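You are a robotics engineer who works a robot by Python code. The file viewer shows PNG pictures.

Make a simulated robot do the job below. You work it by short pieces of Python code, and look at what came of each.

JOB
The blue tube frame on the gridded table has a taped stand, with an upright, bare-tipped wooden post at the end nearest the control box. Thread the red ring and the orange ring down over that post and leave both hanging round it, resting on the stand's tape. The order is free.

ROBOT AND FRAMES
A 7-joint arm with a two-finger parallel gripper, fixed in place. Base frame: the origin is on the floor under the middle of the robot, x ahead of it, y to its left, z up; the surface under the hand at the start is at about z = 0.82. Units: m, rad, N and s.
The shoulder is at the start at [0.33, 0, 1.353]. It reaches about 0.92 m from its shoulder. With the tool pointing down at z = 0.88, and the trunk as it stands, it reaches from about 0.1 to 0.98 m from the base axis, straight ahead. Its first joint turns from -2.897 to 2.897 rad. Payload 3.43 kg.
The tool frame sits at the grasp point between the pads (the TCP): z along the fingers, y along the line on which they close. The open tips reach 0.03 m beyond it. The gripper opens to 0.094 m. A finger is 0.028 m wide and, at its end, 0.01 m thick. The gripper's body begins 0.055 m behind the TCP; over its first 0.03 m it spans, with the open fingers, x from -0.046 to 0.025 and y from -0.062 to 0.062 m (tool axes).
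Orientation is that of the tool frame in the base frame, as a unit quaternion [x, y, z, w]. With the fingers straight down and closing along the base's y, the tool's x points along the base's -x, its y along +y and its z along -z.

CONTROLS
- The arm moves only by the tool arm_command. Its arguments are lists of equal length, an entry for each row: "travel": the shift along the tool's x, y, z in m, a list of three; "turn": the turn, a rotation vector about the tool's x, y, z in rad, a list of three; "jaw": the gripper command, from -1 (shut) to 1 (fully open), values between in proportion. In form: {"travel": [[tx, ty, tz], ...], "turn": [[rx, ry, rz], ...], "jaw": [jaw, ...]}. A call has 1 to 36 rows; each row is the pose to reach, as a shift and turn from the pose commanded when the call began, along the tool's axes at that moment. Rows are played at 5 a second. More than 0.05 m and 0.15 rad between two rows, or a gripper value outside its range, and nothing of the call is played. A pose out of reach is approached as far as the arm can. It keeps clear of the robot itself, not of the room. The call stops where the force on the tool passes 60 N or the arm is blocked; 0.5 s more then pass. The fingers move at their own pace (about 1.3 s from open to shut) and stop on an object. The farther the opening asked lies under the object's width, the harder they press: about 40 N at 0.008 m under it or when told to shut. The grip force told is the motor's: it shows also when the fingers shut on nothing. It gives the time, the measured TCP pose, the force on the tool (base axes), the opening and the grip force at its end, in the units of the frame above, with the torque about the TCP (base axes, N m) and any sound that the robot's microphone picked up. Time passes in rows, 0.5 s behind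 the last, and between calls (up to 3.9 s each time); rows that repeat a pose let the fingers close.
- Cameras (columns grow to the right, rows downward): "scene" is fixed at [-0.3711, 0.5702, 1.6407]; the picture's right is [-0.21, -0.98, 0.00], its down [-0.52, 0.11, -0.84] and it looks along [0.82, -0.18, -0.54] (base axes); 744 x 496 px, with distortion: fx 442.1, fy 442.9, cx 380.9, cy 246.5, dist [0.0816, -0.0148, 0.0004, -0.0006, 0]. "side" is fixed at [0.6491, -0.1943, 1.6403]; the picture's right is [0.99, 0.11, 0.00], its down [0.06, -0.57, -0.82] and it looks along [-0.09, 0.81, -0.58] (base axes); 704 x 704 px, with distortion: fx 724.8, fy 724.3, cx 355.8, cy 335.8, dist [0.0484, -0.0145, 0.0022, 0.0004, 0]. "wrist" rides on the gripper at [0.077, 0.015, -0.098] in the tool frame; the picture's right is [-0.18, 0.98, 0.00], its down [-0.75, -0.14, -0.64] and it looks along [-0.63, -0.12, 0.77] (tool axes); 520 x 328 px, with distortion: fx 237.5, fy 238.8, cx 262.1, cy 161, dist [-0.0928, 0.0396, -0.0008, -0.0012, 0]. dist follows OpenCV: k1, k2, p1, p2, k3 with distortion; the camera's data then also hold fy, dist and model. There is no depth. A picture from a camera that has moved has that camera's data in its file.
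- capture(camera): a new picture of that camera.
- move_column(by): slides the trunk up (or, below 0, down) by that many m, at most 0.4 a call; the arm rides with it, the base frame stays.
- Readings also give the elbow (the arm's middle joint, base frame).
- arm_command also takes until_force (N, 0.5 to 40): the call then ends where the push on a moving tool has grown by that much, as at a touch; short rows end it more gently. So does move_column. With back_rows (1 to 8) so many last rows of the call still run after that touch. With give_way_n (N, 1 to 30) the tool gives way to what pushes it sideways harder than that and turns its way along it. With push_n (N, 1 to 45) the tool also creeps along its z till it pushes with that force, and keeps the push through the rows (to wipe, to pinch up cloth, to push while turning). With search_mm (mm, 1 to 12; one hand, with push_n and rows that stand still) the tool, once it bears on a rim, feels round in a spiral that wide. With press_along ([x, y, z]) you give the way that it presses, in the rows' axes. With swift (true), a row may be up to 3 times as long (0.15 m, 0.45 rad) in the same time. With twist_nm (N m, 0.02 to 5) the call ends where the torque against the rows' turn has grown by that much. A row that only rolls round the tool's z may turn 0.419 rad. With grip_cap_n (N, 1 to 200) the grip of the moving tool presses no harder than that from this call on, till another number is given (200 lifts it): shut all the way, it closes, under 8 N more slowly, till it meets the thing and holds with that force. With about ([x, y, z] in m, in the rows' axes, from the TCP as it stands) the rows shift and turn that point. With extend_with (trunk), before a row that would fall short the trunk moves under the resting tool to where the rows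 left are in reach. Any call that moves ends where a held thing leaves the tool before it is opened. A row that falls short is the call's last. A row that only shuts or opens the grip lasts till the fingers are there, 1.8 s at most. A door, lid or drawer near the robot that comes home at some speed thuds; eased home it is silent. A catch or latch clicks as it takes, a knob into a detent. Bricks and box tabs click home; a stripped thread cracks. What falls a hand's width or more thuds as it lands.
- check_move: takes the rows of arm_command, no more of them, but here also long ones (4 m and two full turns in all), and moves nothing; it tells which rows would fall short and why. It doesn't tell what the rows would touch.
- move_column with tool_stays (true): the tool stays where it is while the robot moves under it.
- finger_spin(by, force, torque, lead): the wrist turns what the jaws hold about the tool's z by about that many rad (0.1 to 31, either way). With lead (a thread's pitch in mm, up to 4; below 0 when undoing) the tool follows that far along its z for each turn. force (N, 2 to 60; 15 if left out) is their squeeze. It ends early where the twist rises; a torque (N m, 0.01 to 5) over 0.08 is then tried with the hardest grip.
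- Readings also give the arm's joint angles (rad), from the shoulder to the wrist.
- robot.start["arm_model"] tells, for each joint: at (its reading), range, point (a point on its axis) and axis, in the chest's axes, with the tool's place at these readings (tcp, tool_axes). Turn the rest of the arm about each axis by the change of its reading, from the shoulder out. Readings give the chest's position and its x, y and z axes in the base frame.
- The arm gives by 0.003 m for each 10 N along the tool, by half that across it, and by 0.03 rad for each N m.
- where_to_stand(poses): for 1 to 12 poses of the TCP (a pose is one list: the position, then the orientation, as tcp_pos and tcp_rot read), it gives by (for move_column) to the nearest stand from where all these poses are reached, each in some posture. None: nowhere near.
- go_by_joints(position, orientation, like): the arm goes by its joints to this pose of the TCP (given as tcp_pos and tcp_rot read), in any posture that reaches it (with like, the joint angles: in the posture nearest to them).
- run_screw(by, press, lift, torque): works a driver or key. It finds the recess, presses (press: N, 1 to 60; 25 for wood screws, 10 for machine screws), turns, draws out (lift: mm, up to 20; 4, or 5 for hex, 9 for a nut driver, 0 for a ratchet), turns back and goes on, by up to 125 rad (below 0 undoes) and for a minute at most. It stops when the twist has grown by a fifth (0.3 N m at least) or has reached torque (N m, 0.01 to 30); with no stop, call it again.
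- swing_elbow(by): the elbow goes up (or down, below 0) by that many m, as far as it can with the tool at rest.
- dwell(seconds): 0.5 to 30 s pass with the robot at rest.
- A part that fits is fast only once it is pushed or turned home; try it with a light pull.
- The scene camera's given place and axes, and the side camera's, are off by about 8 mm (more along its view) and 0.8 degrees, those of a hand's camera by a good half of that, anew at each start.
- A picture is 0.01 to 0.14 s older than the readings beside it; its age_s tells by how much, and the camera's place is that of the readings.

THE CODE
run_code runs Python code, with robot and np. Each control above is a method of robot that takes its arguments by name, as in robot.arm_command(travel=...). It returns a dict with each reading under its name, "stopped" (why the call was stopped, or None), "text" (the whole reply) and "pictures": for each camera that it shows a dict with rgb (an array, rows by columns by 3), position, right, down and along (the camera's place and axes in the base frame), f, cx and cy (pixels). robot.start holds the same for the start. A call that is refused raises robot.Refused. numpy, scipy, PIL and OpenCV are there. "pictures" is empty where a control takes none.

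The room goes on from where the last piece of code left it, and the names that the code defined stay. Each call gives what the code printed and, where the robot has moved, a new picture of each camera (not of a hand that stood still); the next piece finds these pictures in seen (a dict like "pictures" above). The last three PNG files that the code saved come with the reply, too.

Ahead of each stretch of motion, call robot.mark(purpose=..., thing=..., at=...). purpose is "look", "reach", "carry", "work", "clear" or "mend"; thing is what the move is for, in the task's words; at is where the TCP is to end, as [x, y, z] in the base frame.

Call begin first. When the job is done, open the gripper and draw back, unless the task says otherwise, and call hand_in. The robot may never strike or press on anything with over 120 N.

Request:
begin()

```text
The code runs in /workdir/runs/start0.
clock: 0.0
tcp_pos: [0.5886, 0.2876, 1.3868]
tcp_rot: [-0.001, 1.0, 0.0, 0.001]
force: [-0.2, -0.8, -0.2]
moment: [0.0, -0.01, -0.02]
gripper_width: 0.0939
grip_force: 0.1
joint angles: [-1.744, 1.778, 1.082, 1.768, -1.897, -1.995, -0.147]
elbow: [0.3007, 0.3609, 1.4456]
trunk travel left (down, up): [-0.548, 0.062]
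chest position: [0.3301, -0.001, 1.3529]
chest axes: [[1.0, 0.0004, -0.0001], [-0.0004, 1.0, -0.0001], [0.0001, 0.0001, 1.0]]
at 0 s; pictures: scene, wrist, side
```

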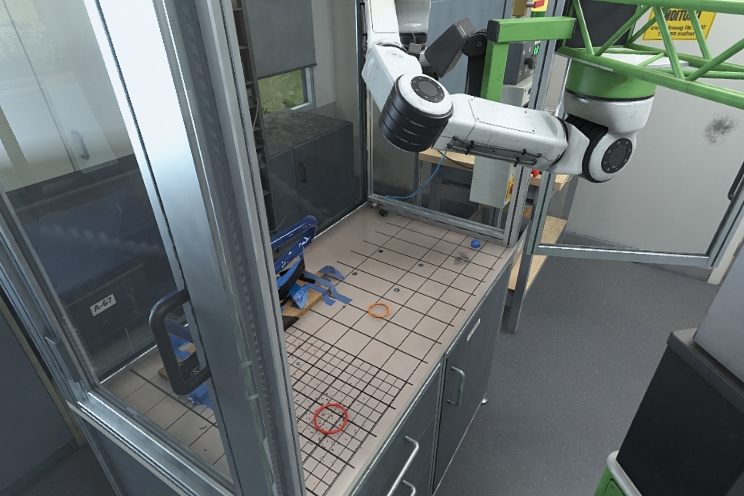

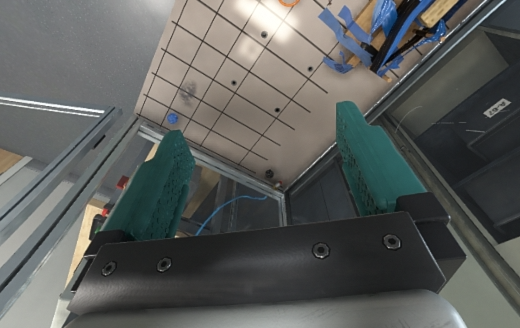

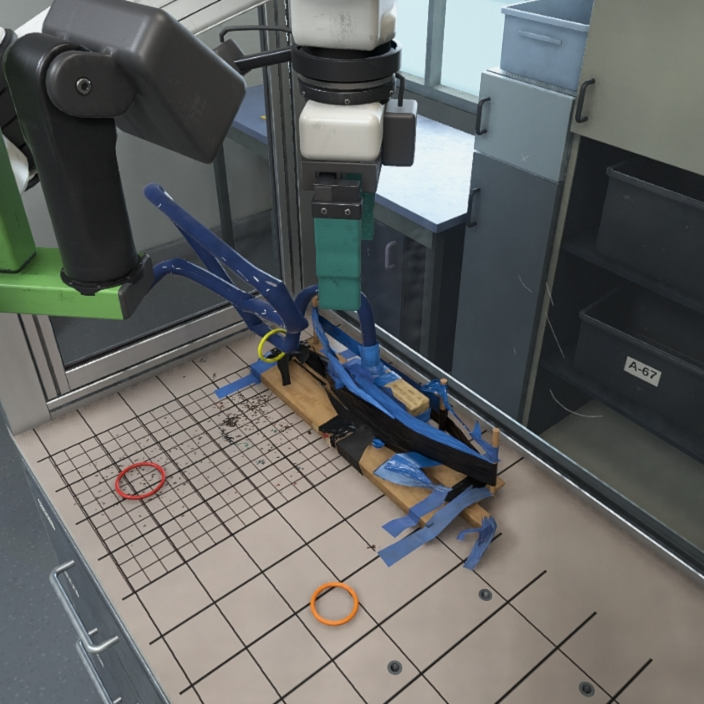

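```python
import cv2, os
from PIL import Image
S=robot.start
print(S.keys())
for k,v in S['pictures'].items():
    print(k,{a:(b if a!='rgb' else b.shape) for a,b in v.items()})
print(S['arm_model'])
print(S['text'])
def crop(p,box,sc,name):
    im=Image.fromarray(p['rgb']).crop(box); im=im.resize((int(im.width*sc),int(im.height*sc)),Image.BICUBIC); im.save(name)
P=S['pictures']
crop(P['side'],(380,350,560,590),5,'a.png')
crop(P['scene'],(240,180,420,340),5,'b.png')
crop(P['wrist'],(260,0,480,120),5,'c.png')
```

```text
dict_keys(['stopped', 'text', 'clock', 'tcp_pos', 'tcp_rot', 'force', 'moment', 'gripper_width', 'grip_force', 'joint angles', 'elbow', 'trunk travel left (down, up)', 'chest position', 'chest axes', 'pictures', 'arm_model'])
scene {'position': array([-0.3711,  0.5702,  1.6407]), 'right': array([-0.2141, -0.9768,  0.    ]), 'down': array([-0.5244,  0.1149, -0.8437]), 'along': array([ 0.8241, -0.1806, -0.5368]), 'f': 442.1, 'cx': 380.9, 'cy': 246.5, 'fy': 442.9, 'dist': array([ 0.0816, -0.0148,  0.0004, -0.0006,  0.    ]), 'model': 'radial', 'age_s': 0.095, 'rgb': (496, 744, 3)}
wrist {'position': array([0.5122, 0.3034, 1.486 ]), 'right': array([1.842e-01, 9.829e-01, 5.000e-04]), 'down': array([ 0.7536, -0.1415,  0.6419]), 'along': array([ 0.631 , -0.1178, -0.7668]), 'f': 237.5, 'cx': 262.1, 'cy': 161.0, 'fy': 238.8, 'dist': array([-0.0928,  0.0396, -0.0008, -0.0012,  0.    ]), 'model': 'radial', 'age_s': 0.097, 'rgb': (328, 520, 3)}
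side {'position': array([ 0.6491, -0.1943,  1.6403]), 'right': array([0.9943, 0.1065, 0.    ]), 'down': array([ 0.0613, -0.5723, -0.8178]), 'along': array([-0.0871,  0.8131, -0.5755]), 'f': 724.8, 'cx': 355.8, 'cy': 335.8, 'fy': 724.3, 'dist': array([ 0.0484, -0.0145,  0.0022,  0.0004,  0.    ]), 'model': 'radial', 'age_s': 0.102, 'rgb': (704, 704, 3)}
{'at': [-1.74341, 1.77814, 1.08158, 1.76732, -1.89647, -1.99404, -0.14696], 'range': [[-2.86234, 2.86234], [-1.15192, 2.16421], [-2.56563, 2.56563], [0.03491, 2.56563], [-2.86234, 2.86234], [-2.00713, 2.00713], [-3.00197, 3.00197]], 'point': [[-0.0002, -0.0002, 0.1003], [-0.0002, -0.0002, 0.0003], [-0.0189, 0.1071, 0.0232], [-0.0293, 0.3596, 0.0939], [0.066, 0.3814, 0.1481], [0.2583, 0.2877, 0.24], [0.2583, 0.2878, 0.17]], 'axis': [[0.0001, 0.0001, -1.0], [0.9851, 0.1718, 0.0001], [-0.1681, 0.964, 0.206], [0.4318, 0.2599, -0.8637], [0.9019, -0.133, 0.4109], [-0.1459, -0.9893, -0.0001], [0.0001, 0.0001, -1.0]], 'slides': [False, False, False, False, False, False, False], 'tcp': [0.2584, 0.2878, 0.035], 'tool_axes': [[-1.0, -0.0006, -0.0001], [-0.0006, 1.0, 0.0001], [0.0001, 0.0001, -1.0]]}
clock: 0.0
tcp_pos: [0.5886, 0.2876, 1.3868]
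tcp_rot: [-0.001, 1.0, 0.0, 0.001]
force: [-0.2, -0.8, -0.2]
moment: [0.0, -0.01, -0.02]
gripper_width: 0.0939
grip_force: 0.1
joint angles: [-1.744, 1.778, 1.082, 1.768, -1.897, -1.995, -0.147]
elbow: [0.3007, 0.3609, 1.4456]
trunk travel left (down, up): [-0.548, 0.062]
chest position: [0.3301, -0.001, 1.3529]
chest axes: [[1.0, 0.0004, -0.0001], [-0.0004, 1.0, -0.0001], [0.0001, 0.0001, 1.0]]
at 0 s; pictures: a.png, b.png, c.png
```

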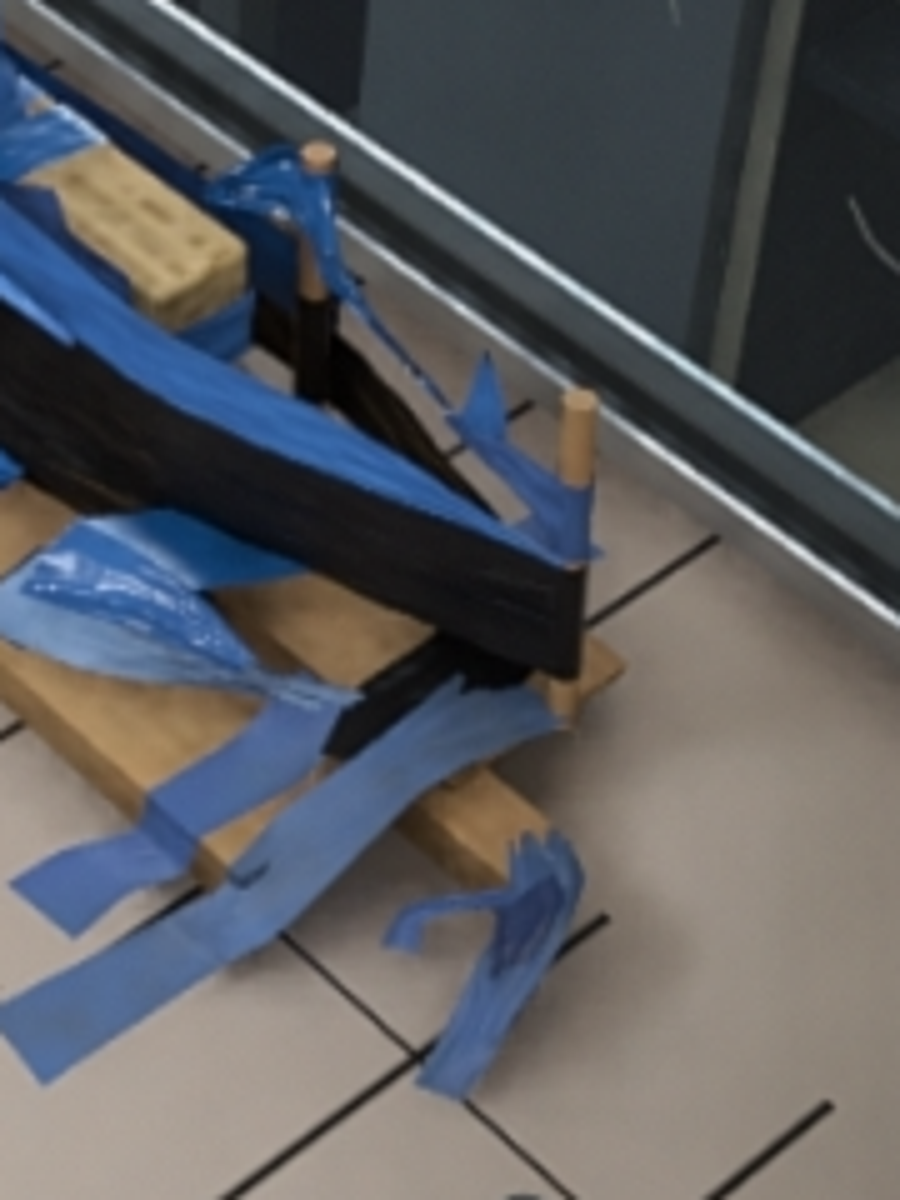

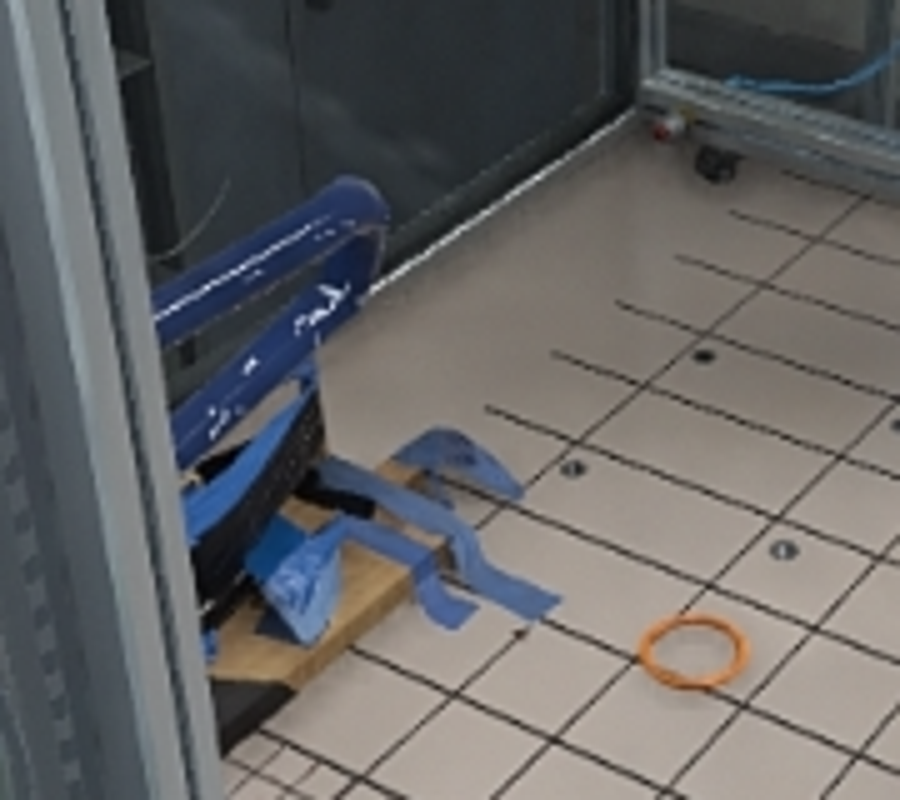

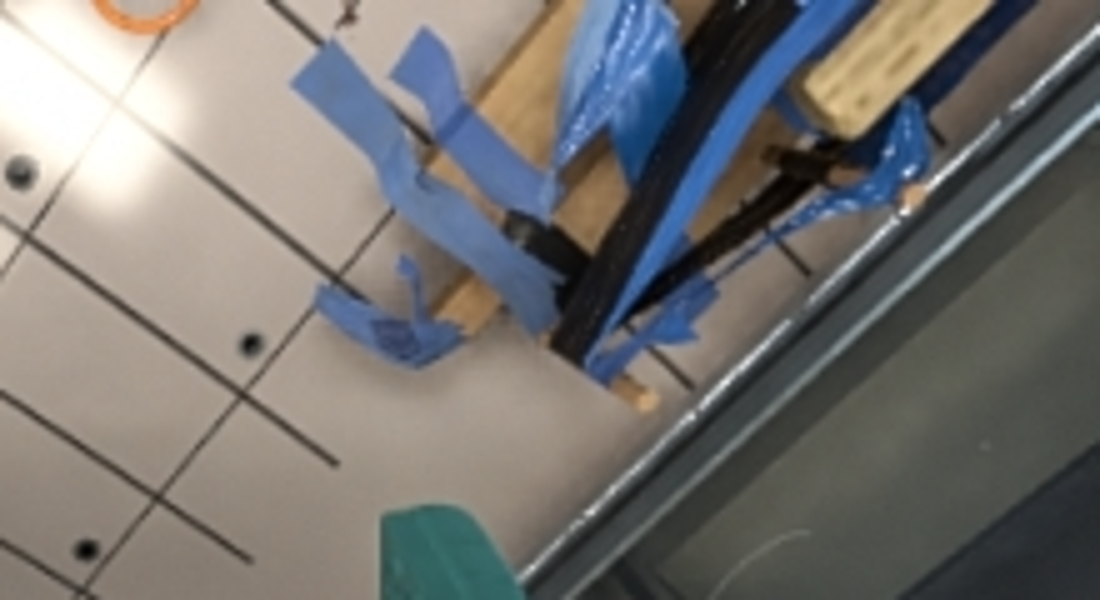

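```python
from scipy.spatial.transform import Rotation as Rot
from scipy.optimize import least_squares
def Kd(p): return np.array([[p['f'],0,p['cx']],[0,p['fy'],p['cy']],[0,0,1.]]), np.array(p['dist'],float)
def RM(p):
    M=np.array([p['right'],p['down'],p['along']],float).T
    u,s,vt=np.linalg.svd(M); return u@vt
def ray(p,uv):
    K,d=Kd(p); n=cv2.undistortPointsIter(np.array([[uv]],float),K,d,None,None,(3,100,1e-10))[0,0]
    v=RM(p)@np.array([n[0],n[1],1]); return np.array(p['position'],float),v/np.linalg.norm(v)
def proj(p,X):
    X=np.atleast_2d(X).astype(float); K,d=Kd(p); Xc=(X-p['position'])@RM(p)
    return cv2.projectPoints(Xc,np.zeros(3),np.zeros(3),K,d)[0][:,0]
def onz(p,uv,z):
    o,v=ray(p,uv); return o+v*(z-o[2])/v[2]
def tri(obs):
    A=np.zeros((3,3));b=np.zeros(3)
    for p,uv in obs:
        o,v=ray(p,uv); M=np.eye(3)-np.outer(v,v); A+=M;b+=M@o
    X=np.linalg.solve(A,b); return X,[np.round(proj(p,X)[0]-uv,1) for p,uv in obs]
np.set_printoptions(precision=4,suppress=True)
sd=lambda x,y:(380+x/5-.5,350+y/5-.5)
sc=lambda x,y:(240+x/5-.5,180+y/5-.5)
wr=lambda x,y:(260+x/5-.5,y/5-.5)
print('tip',tri([(P['side'],sd(580,400)),(P['wrist'],wr(647,400))]))
print('tip2',tri([(P['side'],sd(319,152)),(P['wrist'],wr(914,195))]))
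print('hole',tri([(P['side'],(485,594.5)),(P['wrist'],wr(251,344)),(P['scene'],sc(572,468))]))
print('hole',tri([(P['side'],(394,667)),(P['wrist'],wr(21,172)),(P['scene'],sc(784,550))]))
print('lineend',tri([(P['side'],sd(830,1104)),(P['wrist'],wr(338,465)),(P['scene'],sc(486,407))]))
print('tape',tri([(P['side'],sd(45,1083)),(P['wrist'],wr(291,80)),(P['scene'],sc(562,599))]))
print('orange',tri([(P['side'],(334,603.5)),(P['scene'],sc(694,651))]))
print('red',tri([(P['side'],(140.5,480.5)),(P['scene'],(331,418.5))]))
crop(P['side'],(90,440,200,520),8,'a.png')
crop(P['side'],(280,560,390,640),8,'b.png')
crop(P['scene'],(290,380,380,460),8,'c.png')
```

```text
tip (array([0.7573, 0.5521, 0.9696]), [array([-1.3,  1. ]), array([0.5, 0.9])])
tip2 (array([0.6863, 0.6513, 0.9702]), [array([-1.3,  0.9]), array([0.5, 1. ])])
hole (array([0.7555, 0.4029, 0.8178]), [array([1.3, 1.2]), array([ 3.1, -0.5]), array([2.4, 0.1])])
hole (array([0.6444, 0.2918, 0.8195]), [array([1.6, 0.6]), array([ 3.2, -0.8]), array([ 2.8, -0.2])])
lineend (array([0.8369, 0.4488, 0.8175]), [array([0.9, 1.8]), array([ 2.6, -0.4]), array([ 1.7, -0.1])])
tape (array([0.6271, 0.431 , 0.8193]), [array([0.5, 1.4]), array([ 3.3, -0.3]), array([2.3, 0.1])])
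orange (array([0.5622, 0.3706, 0.8211]), [array([ 1.4, -2. ]), array([0.9, 0.6])])
red (array([0.2421, 0.5438, 0.8255]), [array([-0.,  0.]), array([-0., -0.])])
at 0 s; pictures: a.png, b.png, c.png
```

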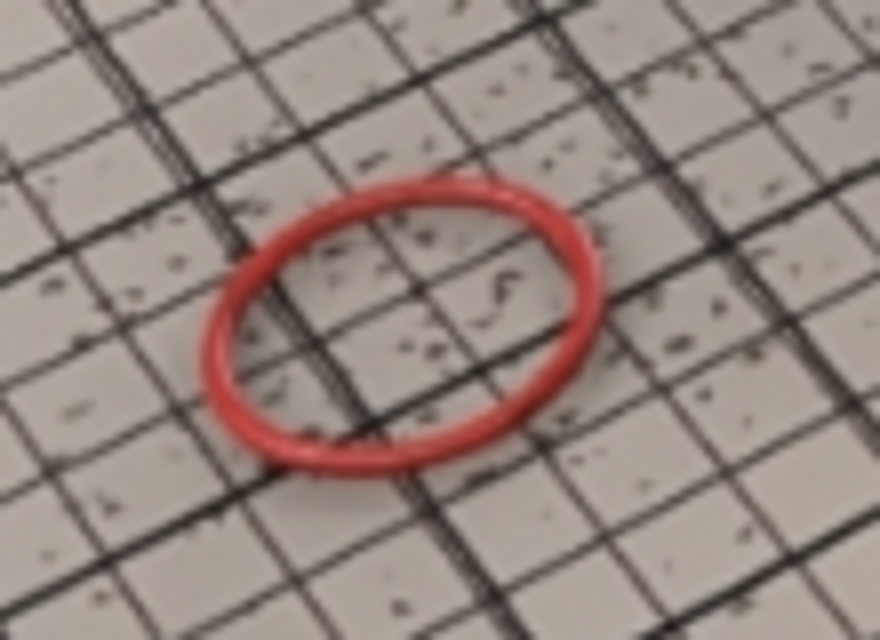

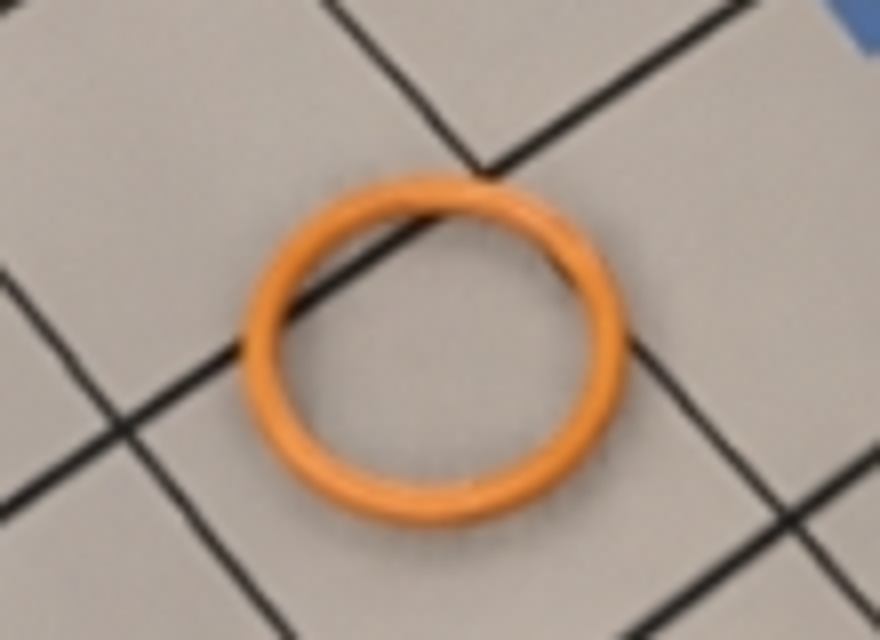

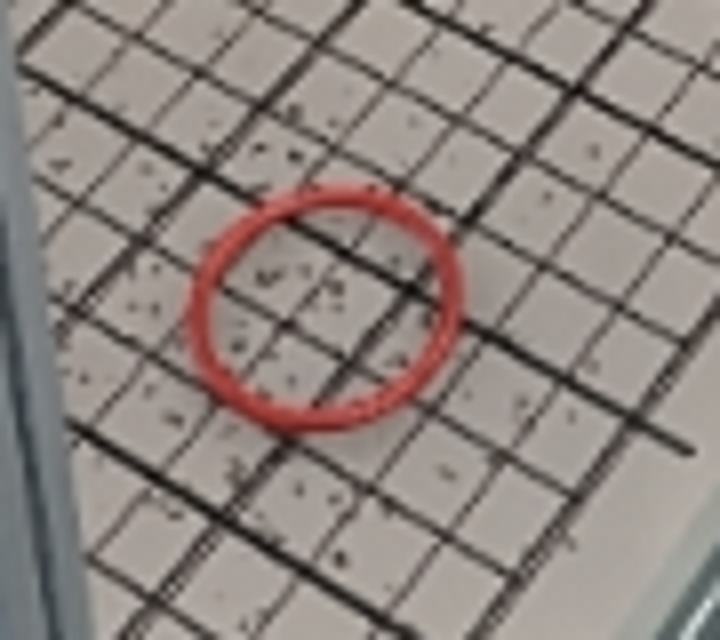

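```python
def ringmask(p,col):
    hsv=cv2.cvtColor(p['rgb'],cv2.COLOR_RGB2HSV).astype(int)
    h,s,v=hsv[...,0],hsv[...,1],hsv[...,2]
    if col=='red': return ((h<6)|(h>172))&(s>110)&(v>80)
    return (h>=7)&(h<=18)&(s>130)&(v>150)
def fitring(p,col,c0,z,rad=0.06):
    m=ringmask(p,col); ys,xs=np.nonzero(m)
    X=np.array([onz(p,(x,y),z) for x,y in zip(xs,ys)])
    X=X[np.linalg.norm(X[:,:2]-c0[:2],axis=1)<rad]
    r=least_squares(lambda q:np.linalg.norm(X[:,:2]-q[:2],axis=1)-q[2],[c0[0],c0[1],0.03])
    return r.x,np.percentile(r.fun,[2,98]),len(X)
for cam in ['side','scene']:
    print(cam,fitring(P[cam],'red',np.array([.242,.544]),.823),fitring(P[cam],'orange',np.array([.562,.37]),.823))
def ortho(p,z,x0,x1,y0,y1,res):
    xs=np.arange(x0,x1,res);ys=np.arange(y1,y0,-res)
    G=np.stack(np.meshgrid(xs,ys),-1).reshape(-1,2);G=np.c_[G,np.full(len(G),z)]
    Xc=(G-p['position'])@RM(p); K,d=Kd(p)
    x=Xc[:,0]/Xc[:,2];y=Xc[:,1]/Xc[:,2];r2=x*x+y*y;f=1+d[0]*r2+d[1]*r2*r2
    u=(x*f+2*d[2]*x*y+d[3]*(r2+2*x*x))*K[0,0]+K[0,2];v=(y*f+d[2]*(r2+2*y*y)+2*d[3]*x*y)*K[1,1]+K[1,2]
    u[(Xc[:,2]<0)|(r2>2.2)]=-10
    return cv2.remap(p['rgb'],u.reshape(len(ys),-1).astype('f'),v.reshape(len(ys),-1).astype('f'),cv2.INTER_CUBIC)
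for cam,n in [('side','a'),('scene','b'),('wrist','c')]:
    im=ortho(P[cam],.82,-.2,1.4,-.3,1.3,.0016).copy()
    for x in np.arange(-.2,1.4,.2):
        for y in np.arange(-.2,1.3,.2):
            c=(int((x+.2)/.0016),int((1.3-y)/.0016));cv2.circle(im,c,2,(255,255,0),-1);cv2.putText(im,f'{x:.1f},{y:.1f}',c,0,.35,(255,255,0))
    Image.fromarray(im).save(n+'.png')
```

```text
side (array([0.2396, 0.5472, 0.0344]), array([-0.0041,  0.004 ]), 502) (array([0.5606, 0.3671, 0.0282]), array([-0.003 ,  0.0029]), 567)
scene (array([0.2461, 0.5449, 0.0337]), array([-0.0033,  0.0034]), 258) (array([0.5625, 0.3732, 0.0272]), array([-0.0028,  0.0021]), 40)
at 0 s; pictures: a.png, b.png, c.png
```

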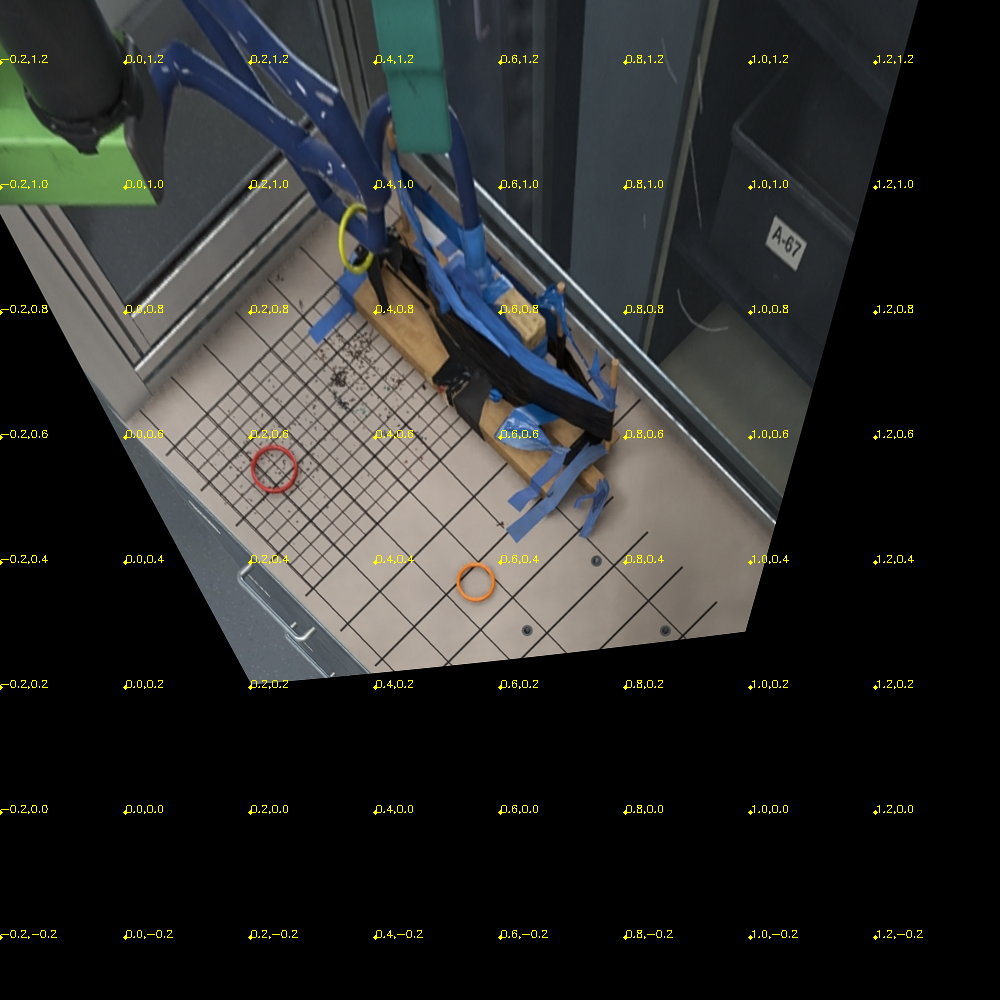

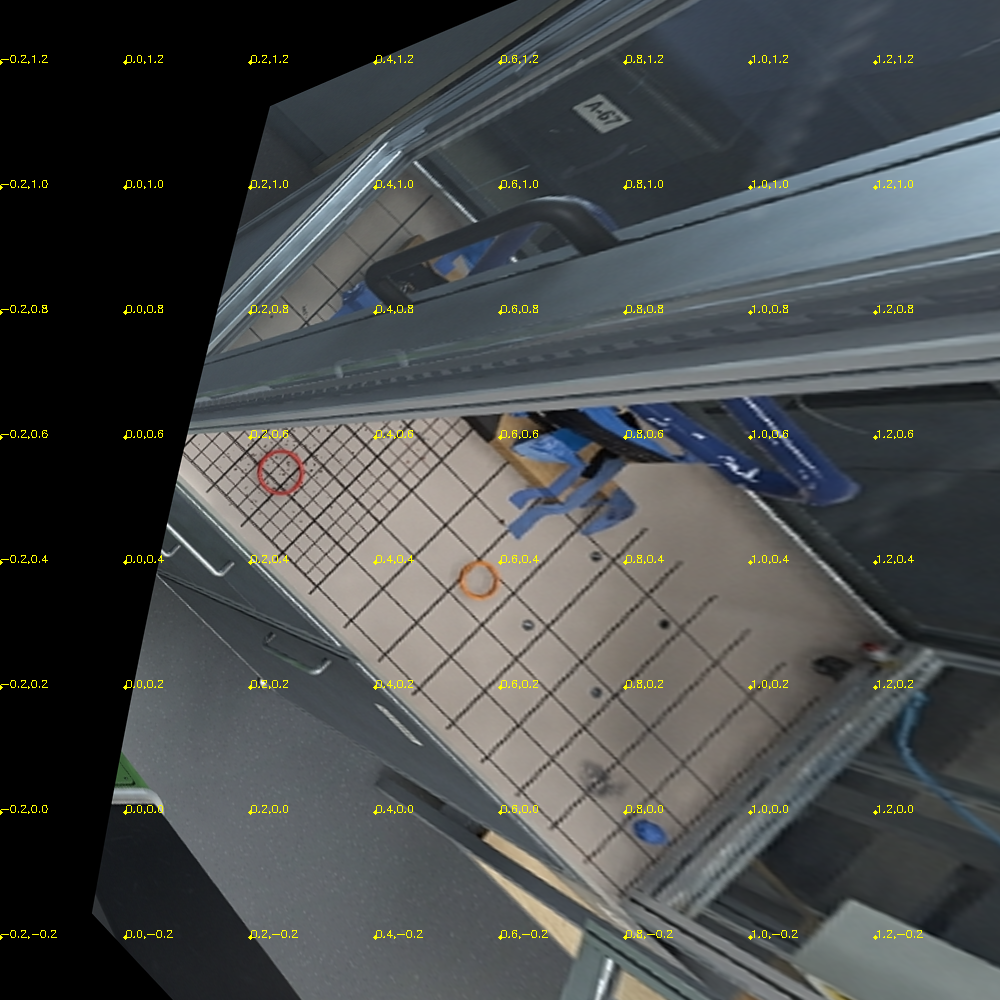

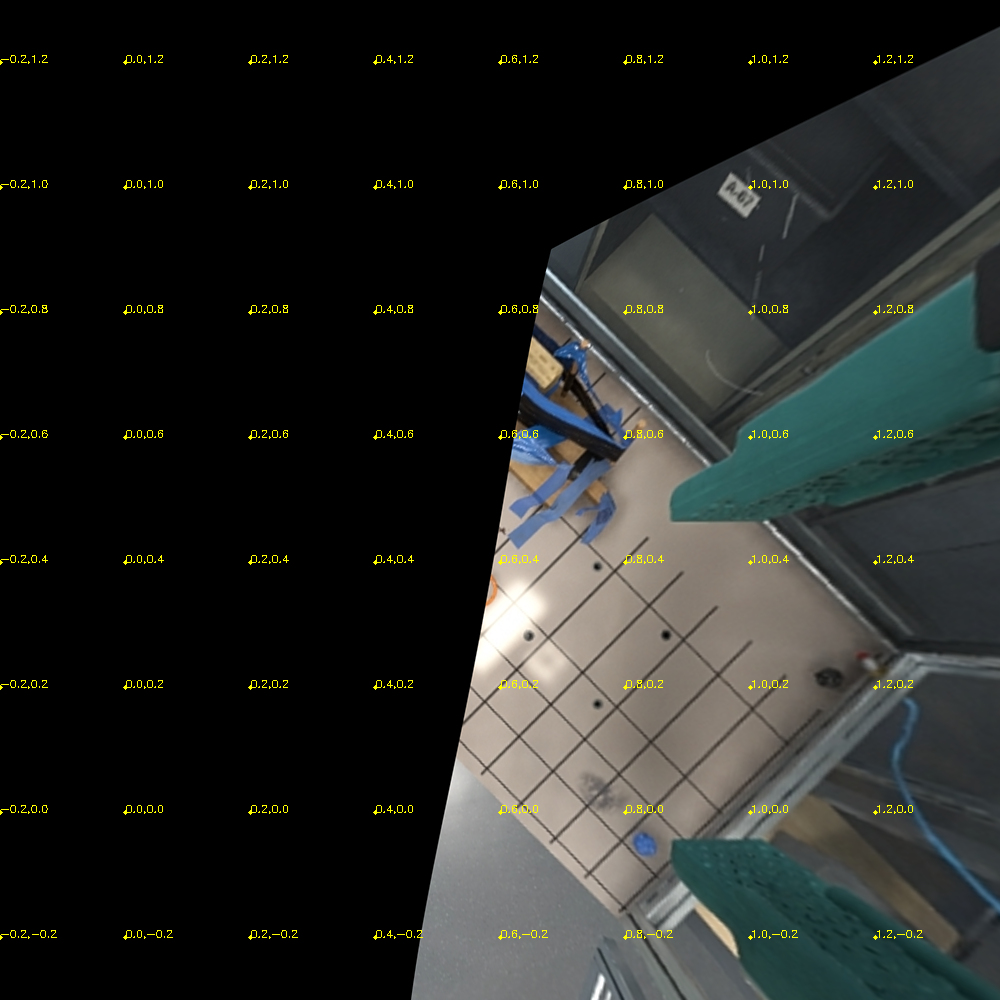

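```python
print('tube tip',tri([(P['side'],(153,192)),(P['scene'],sc(355,205))]))
print('spike',tri([(P['side'],sd(487,352)),(P['wrist'],wr(718,290))]))
print('spike b',tri([(P['side'],sd(487,352)),(P['wrist'],wr(697,338))]))
print('tape top at post',tri([(P['side'],sd(577,483)),(P['wrist'],wr(614,381))]))
print('black top',tri([(P['side'],sd(570,568)),(P['wrist'],wr(588,362))]))
print('black bottom',tri([(P['side'],sd(566,678)),(P['wrist'],wr(554,343))]))
crop(P['side'],(120,160,420,420),3.3,'a.png')
crop(P['scene'],(330,0,744,220),2.5,'b.png')
crop(P['wrist'],(0,0,520,328),2.2,'c.png')
AM=S['arm_model']
def fk(q,chest=np.array([.3301,-.001,1.3529])):
    T=np.eye(4);pts=[]
    for i in range(7):
        a=np.array(AM['axis'][i]);a/=np.linalg.norm(a);p=np.array(AM['point'][i])
        pts.append(T[:3,:3]@p+T[:3,3]+chest)
        R=Rot.from_rotvec(a*(q[i]-AM['at'][i])).as_matrix();M=np.eye(4);M[:3,:3]=R;M[:3,3]=p-R@p;T=T@M
    return T[:3,:3]@np.array(AM['tcp'])+T[:3,3]+chest,T[:3,:3]@np.array(AM['tool_axes']).T,np.array(pts)
R0=Rot.from_quat([0,1,0,0])
def ori(yaw,tilt=0,toward=0):
    # yaw about base z; wrist leans by tilt toward azimuth 'toward' (deg)
    t=np.radians(toward);ax=np.array([-np.sin(t),np.cos(t),0])
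    return Rot.from_rotvec(ax*np.radians(tilt))*Rot.from_euler('z',yaw,degrees=True)*R0
for tilt in [0,8,12,16,20]:
    R=ori(-40,tilt,240); p=np.array([.757,.552,.945])-R.apply([0,0,.027])
    print(tilt,robot.where_to_stand(poses=[list(p)+list(R.as_quat()),[.562,.37,.85]+list(ori(-40).as_quat()),[.243,.546,.85]+list(ori(0).as_quat())])['text'])
```

```text
tube tip (array([0.3233, 0.5546, 1.2773]), [array([-7.2, 13.6]), array([-6.4, -8.2])])
spike (array([0.7305, 0.5959, 0.9405]), [array([-5.6,  3.5]), array([1.7, 3.7])])
spike b (array([0.7333, 0.5722, 0.9666]), [array([-1.3,  0.9]), array([0.5, 0.9])])
tape top at post (array([0.7587, 0.5483, 0.9422]), [array([-1.7,  1.2]), array([0.6, 1.1])])
black top (array([0.7604, 0.5479, 0.9109]), [array([-1.5,  1. ]), array([0.5, 0.9])])
black bottom (array([0.7638, 0.5455, 0.8707]), [array([-1.1,  0.7]), array([0.3, 0.6])])
0 by: None
8 by: -0.2
12 by: -0.2
16 by: -0.2
20 by: -0.2
at 0 s; pictures: scene, wrist, side, a.png, b.png, c.png
```

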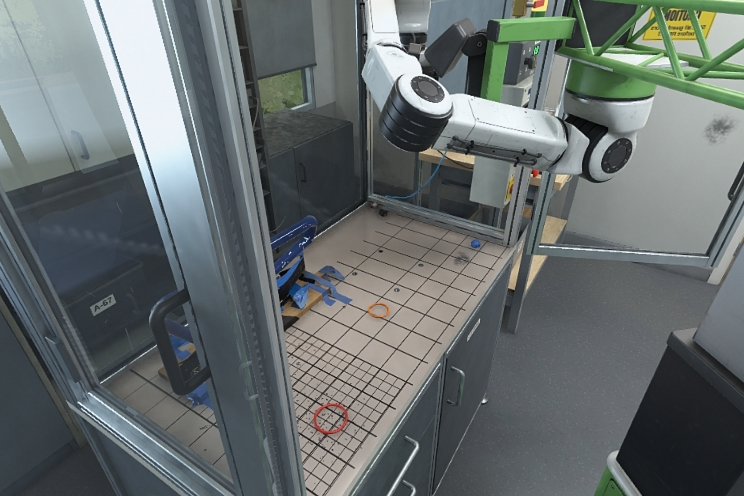

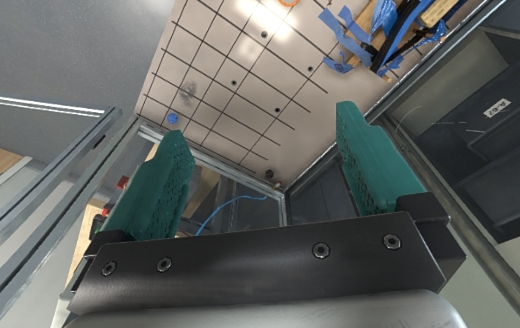

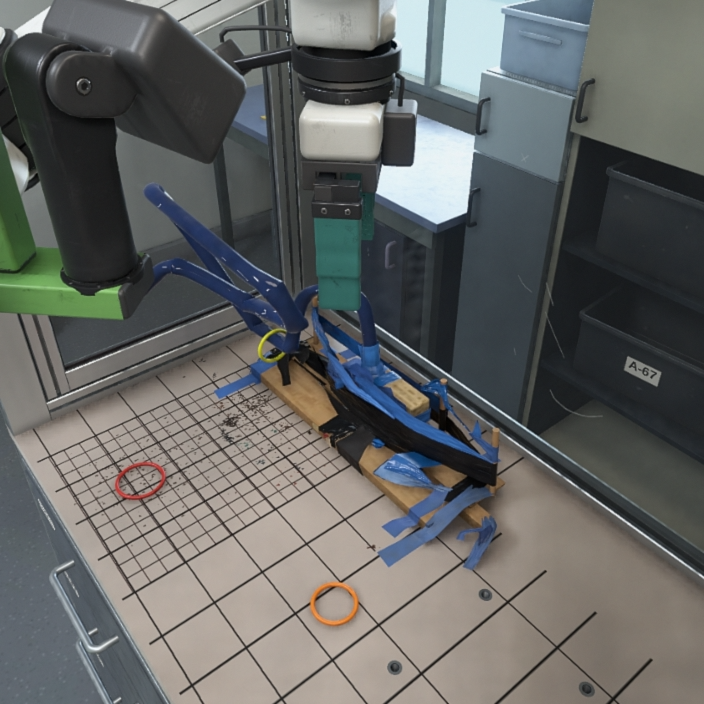

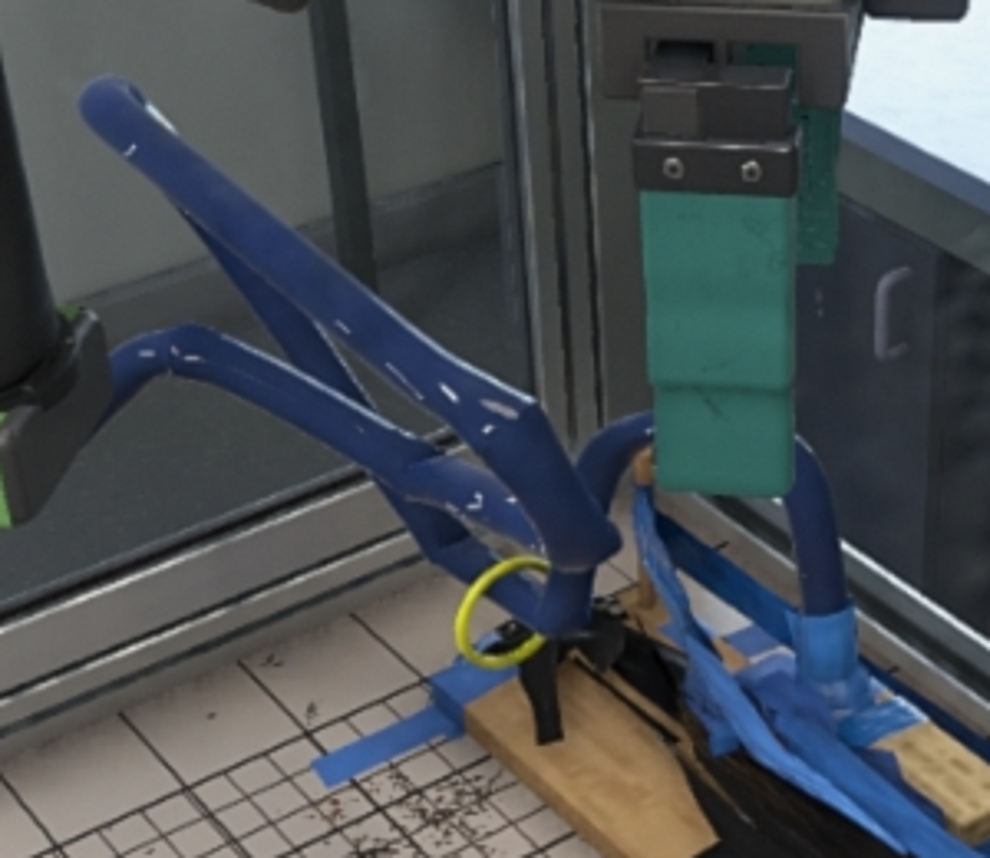

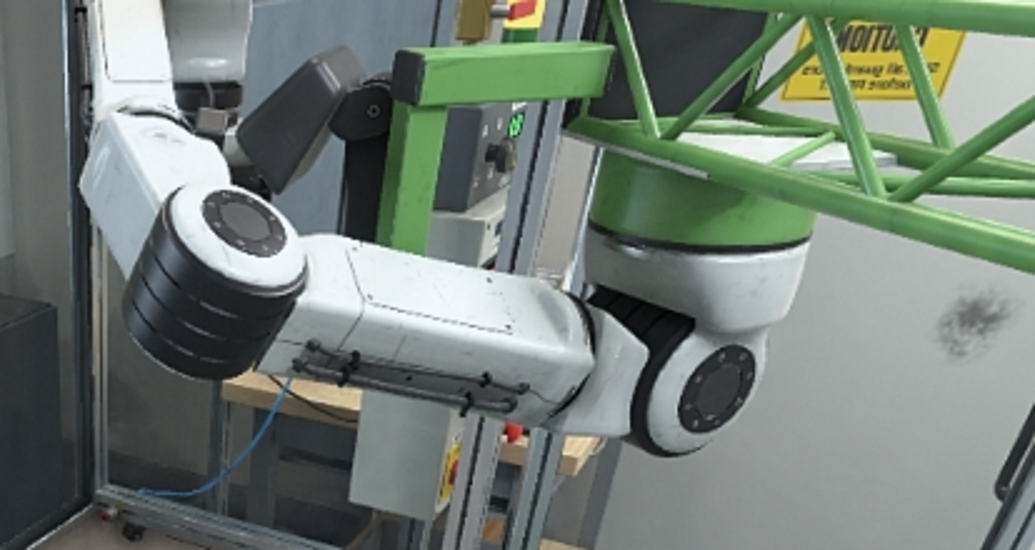

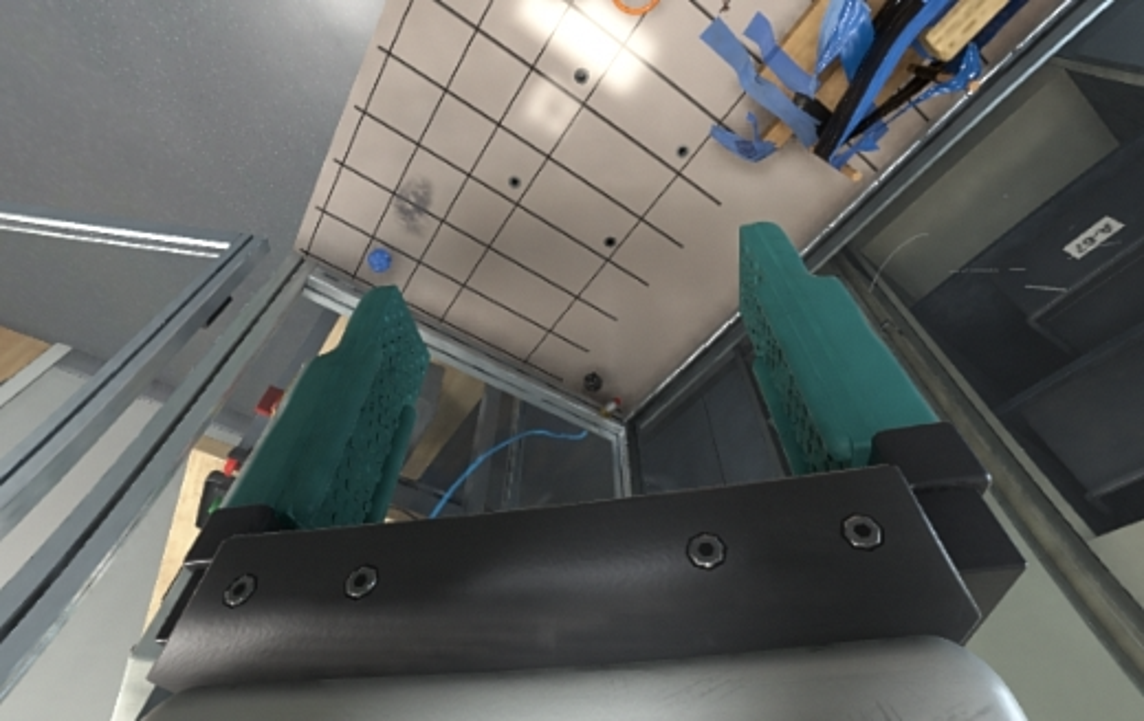

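```python
def canvas(p,box,s):
    im=np.array(Image.fromarray(p['rgb']).crop(box).resize((int((box[2]-box[0])*s),int((box[3]-box[1])*s)),Image.BICUBIC))
    f=lambda uv:(int((uv[0]+.5-box[0])*s),int((uv[1]+.5-box[1])*s))
    return im,f
im,f=canvas(P['side'],(60,140,420,440),3)
im2,f2=canvas(P['scene'],(140,190,360,420),4.5)
cols=[(255,0,0),(0,255,0),(255,255,0),(255,0,255),(0,255,255)]
for c,uv in zip(cols,[sc(355,205),sc(350,280),sc(160,320),sc(180,440)]):
    cv2.circle(im2,f2(uv),4,c,-1)
    o,v=ray(P['scene'],uv)
    for x in np.arange(.15,.6,.05):
        X=o+v*(x-o[0])/v[0];q=f(proj(P['side'],X)[0]);cv2.circle(im,q,3,c,-1);cv2.putText(im,'%.2f %.2f %.2f'%tuple(X),q,0,.35,c)
Image.fromarray(im).save('a.png')
for c,uv in zip(cols,[(153,192),(175,266),(280,288),(290,345)]):
    o,v=ray(P['side'],uv)
    for y in np.arange(.45,.85,.05):
        X=o+v*(y-o[1])/v[1];q=f2(proj(P['scene'],X)[0]);cv2.circle(im2,q,2,c,-1);cv2.putText(im2,'%.2f %.2f %.2f'%tuple(X),q,0,.35,c)
Image.fromarray(im2).save('b.png')
```

```text
at 0 s; pictures: a.png, b.png
```

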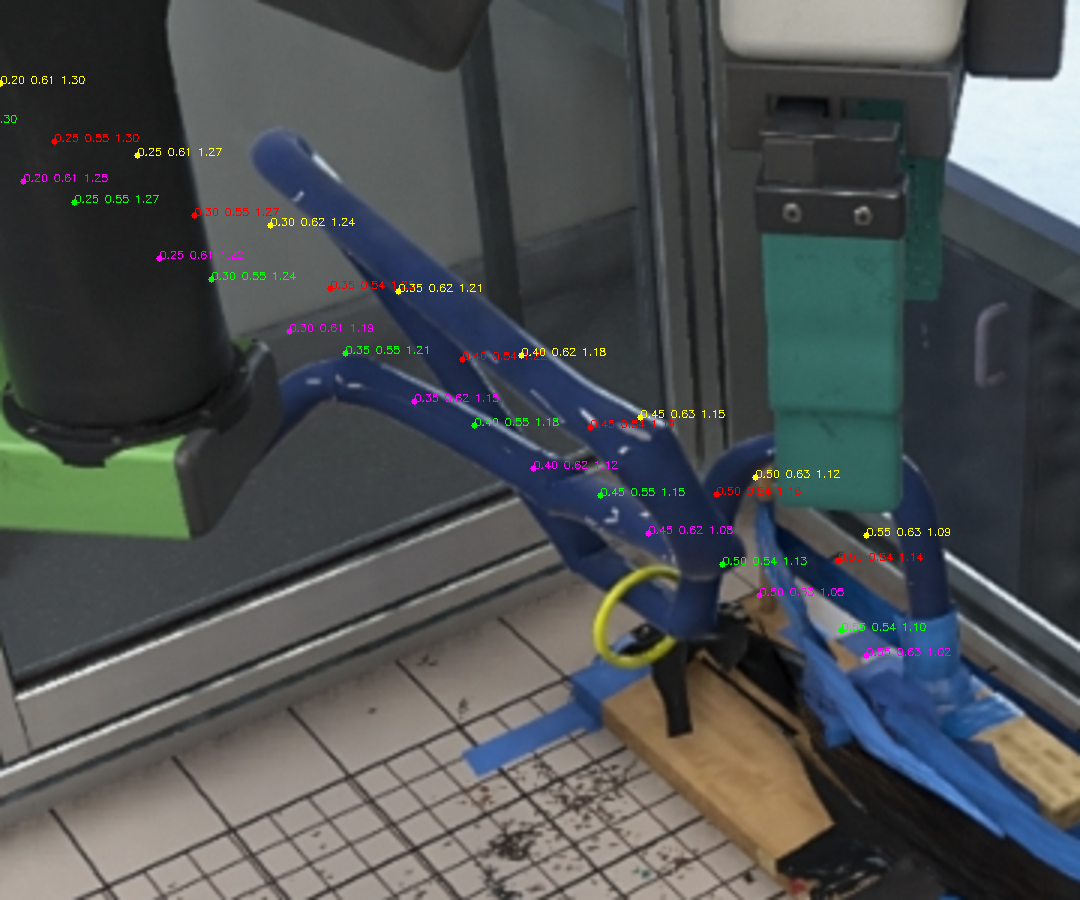

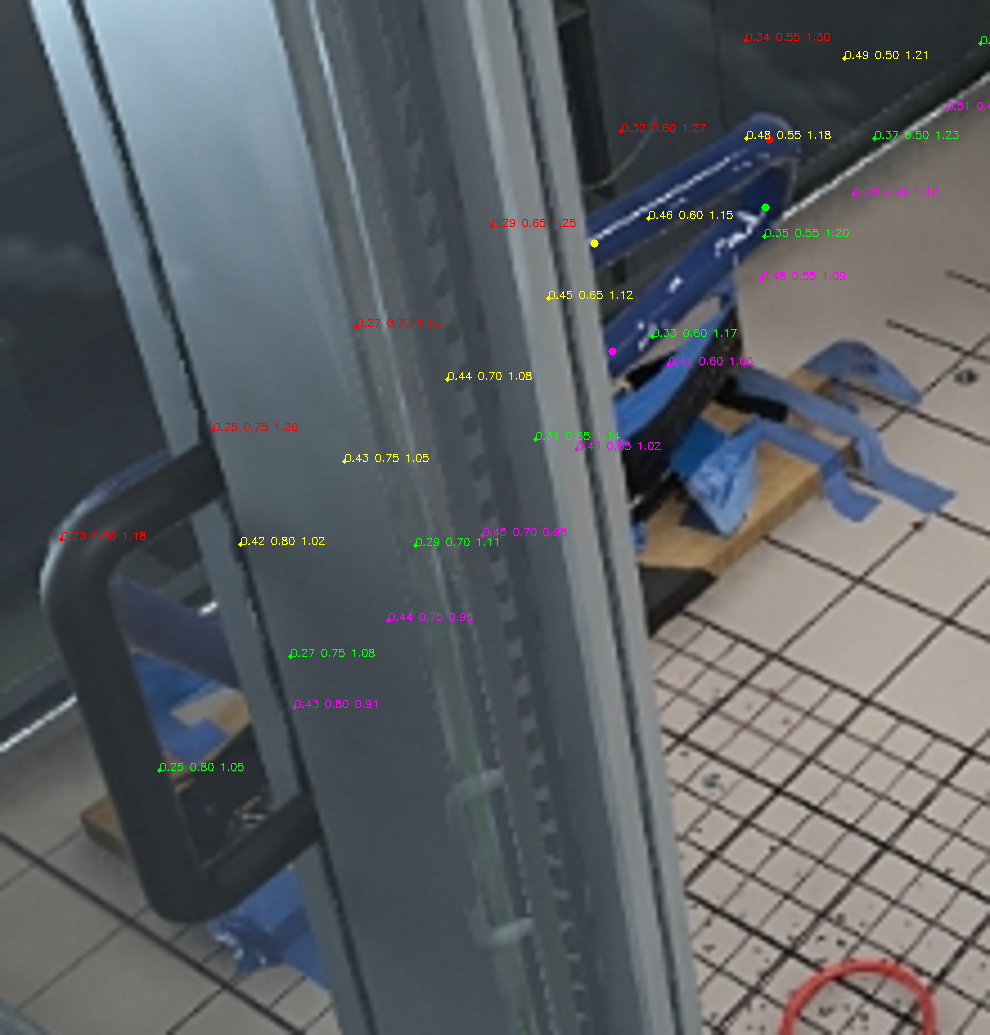

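```python
cur=dict(p=np.array(S['tcp_pos']),R=Rot.from_quat(S['tcp_rot']))
def rows(poses,base=None):
    b=base or cur
    tr=[b['R'].inv().apply(np.array(p)-b['p']).tolist() for p,R in poses]
    tu=[(b['R'].inv()*R).as_rotvec().tolist() for p,R in poses]
    return tr,tu
def chk(poses):
    tr,tu=rows(poses); r=robot.check_move(travel=tr,turn=tu,jaw=[1]*len(tr)); return r
for tilt in [8,12,16,20,25]:
    R=ori(-40,tilt,240); p=np.array([.757,.552,.945])-R.apply([0,0,.027])
    r=chk([([.562,.37,.95],ori(-40)),([.562,.37,.85],ori(-40)),([.6,.39,1.0],ori(-40)),(p+[0,0,.06],R),(p,R)])
    print(tilt,r['text'])
print({k:v for k,v in r.items() if k!='pictures'})
r=chk([([.562,.37,.95],ori(-40)),([.4,.37,.95],ori(-20)),([.243,.546,.95],ori(0)),([.243,.546,.85],ori(0))]);print(r['text'])
```

```text
8 every row is in reach
12 every row is in reach
16 every row is in reach
20 every row is in reach
25 every row is in reach
{'stopped': None, 'text': 'every row is in reach', 'every row is in reach': ''}
every row is in reach
at 0 s; pictures: scene, wrist, side
```

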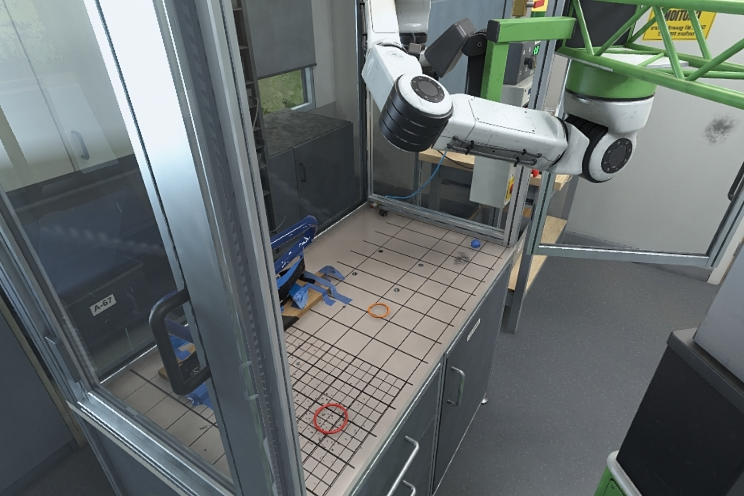

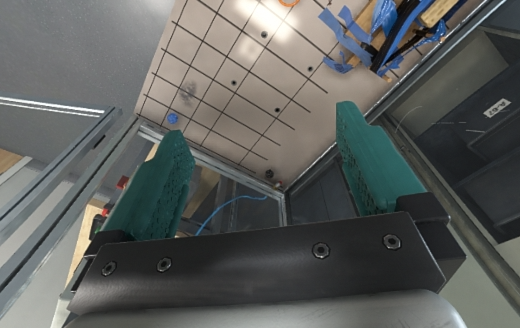

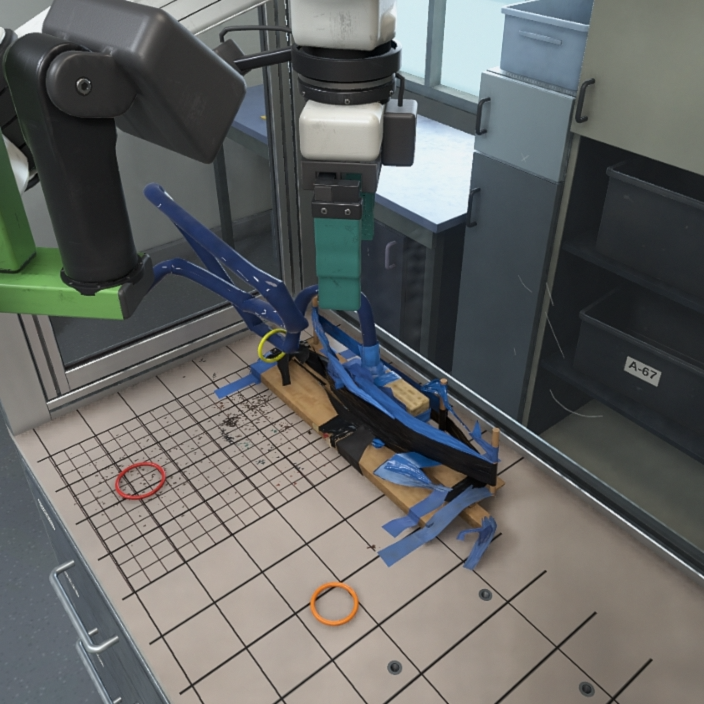

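```python
from scipy.interpolate import CubicSpline, PchipInterpolator
from scipy.spatial.transform import Slerp
LOG=[S]
def upd(r):
    cur['p']=np.array(r['tcp_pos']);cur['R']=Rot.from_quat(r['tcp_rot']);LOG.append(r);print(r['text'])
def path(wps,step=0.045,nmin=3):
    ps=np.array([cur['p']]+[np.array(w[0],float) for w in wps]);Rs=[cur['R']]+[w[1] for w in wps]
    rv=np.array([(R*Rs[0].inv()).as_rotvec() for R in Rs])
    d=np.maximum(np.linalg.norm(np.diff(ps,axis=0),axis=1),np.linalg.norm(np.diff(rv,axis=0),axis=1)/3);s=np.r_[0,np.cumsum(d)]
    cp=PchipInterpolator(s,ps);cr=PchipInterpolator(s,rv)
    u=np.linspace(0,s[-1],1000)
    L=np.r_[0,np.cumsum(np.maximum(np.linalg.norm(np.diff(cp(u),axis=0),axis=1),np.linalg.norm(np.diff(cr(u),axis=0),axis=1)/3))]
    for n in range(nmin,37):
        t=(np.arange(n)+.5);v=np.minimum(1,np.minimum(t/3,(n-t)/4));v=v/v.sum()*L[-1]
        if v.max()<=step:break
    uu=np.interp(np.cumsum(v),L,u)
    return [(cp(x),Rot.from_rotvec(cr(x))*Rs[0]) for x in uu]
def go(poses,jaw,**kw):
    tr,tu=rows(poses);j=list(jaw) if hasattr(jaw,'__len__') else [jaw]*len(tr)
    r=robot.arm_command(travel=tr,turn=tu,jaw=[float(x) for x in j],**kw);upd(r);return r
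RG=ori(-40)
tgt=[.562,.368,.89]
robot.mark(purpose='reach',thing='orange ring',at=[.562,.368,.85])
r=go(path([(tgt,RG)]),1)
```

```text
clock: 3.6
tcp_pos: [0.5615, 0.369, 0.8893]
tcp_rot: [0.343, 0.939, 0.001, 0.0]
force: [-0.2, 0.1, -0.4]
moment: [0.0, 0.0, 0.02]
gripper_width: 0.0939
grip_force: 0.0
joint angles: [-1.904, 1.204, 1.904, 1.58, -1.178, -1.262, 0.901]
elbow: [0.2517, 0.3353, 1.2079]
joints allow a turn about the tool's z of: [2.094, -4.712]
trunk travel left (down, up): [-0.548, 0.062]
chest position: [0.33, -0.0011, 1.3534]
chest axes: [[1.0, 0.0, -0.0001], [0.0, 1.0, -0.0002], [0.0001, 0.0002, 1.0]]
at 4 s; pictures: scene, wrist, side
```

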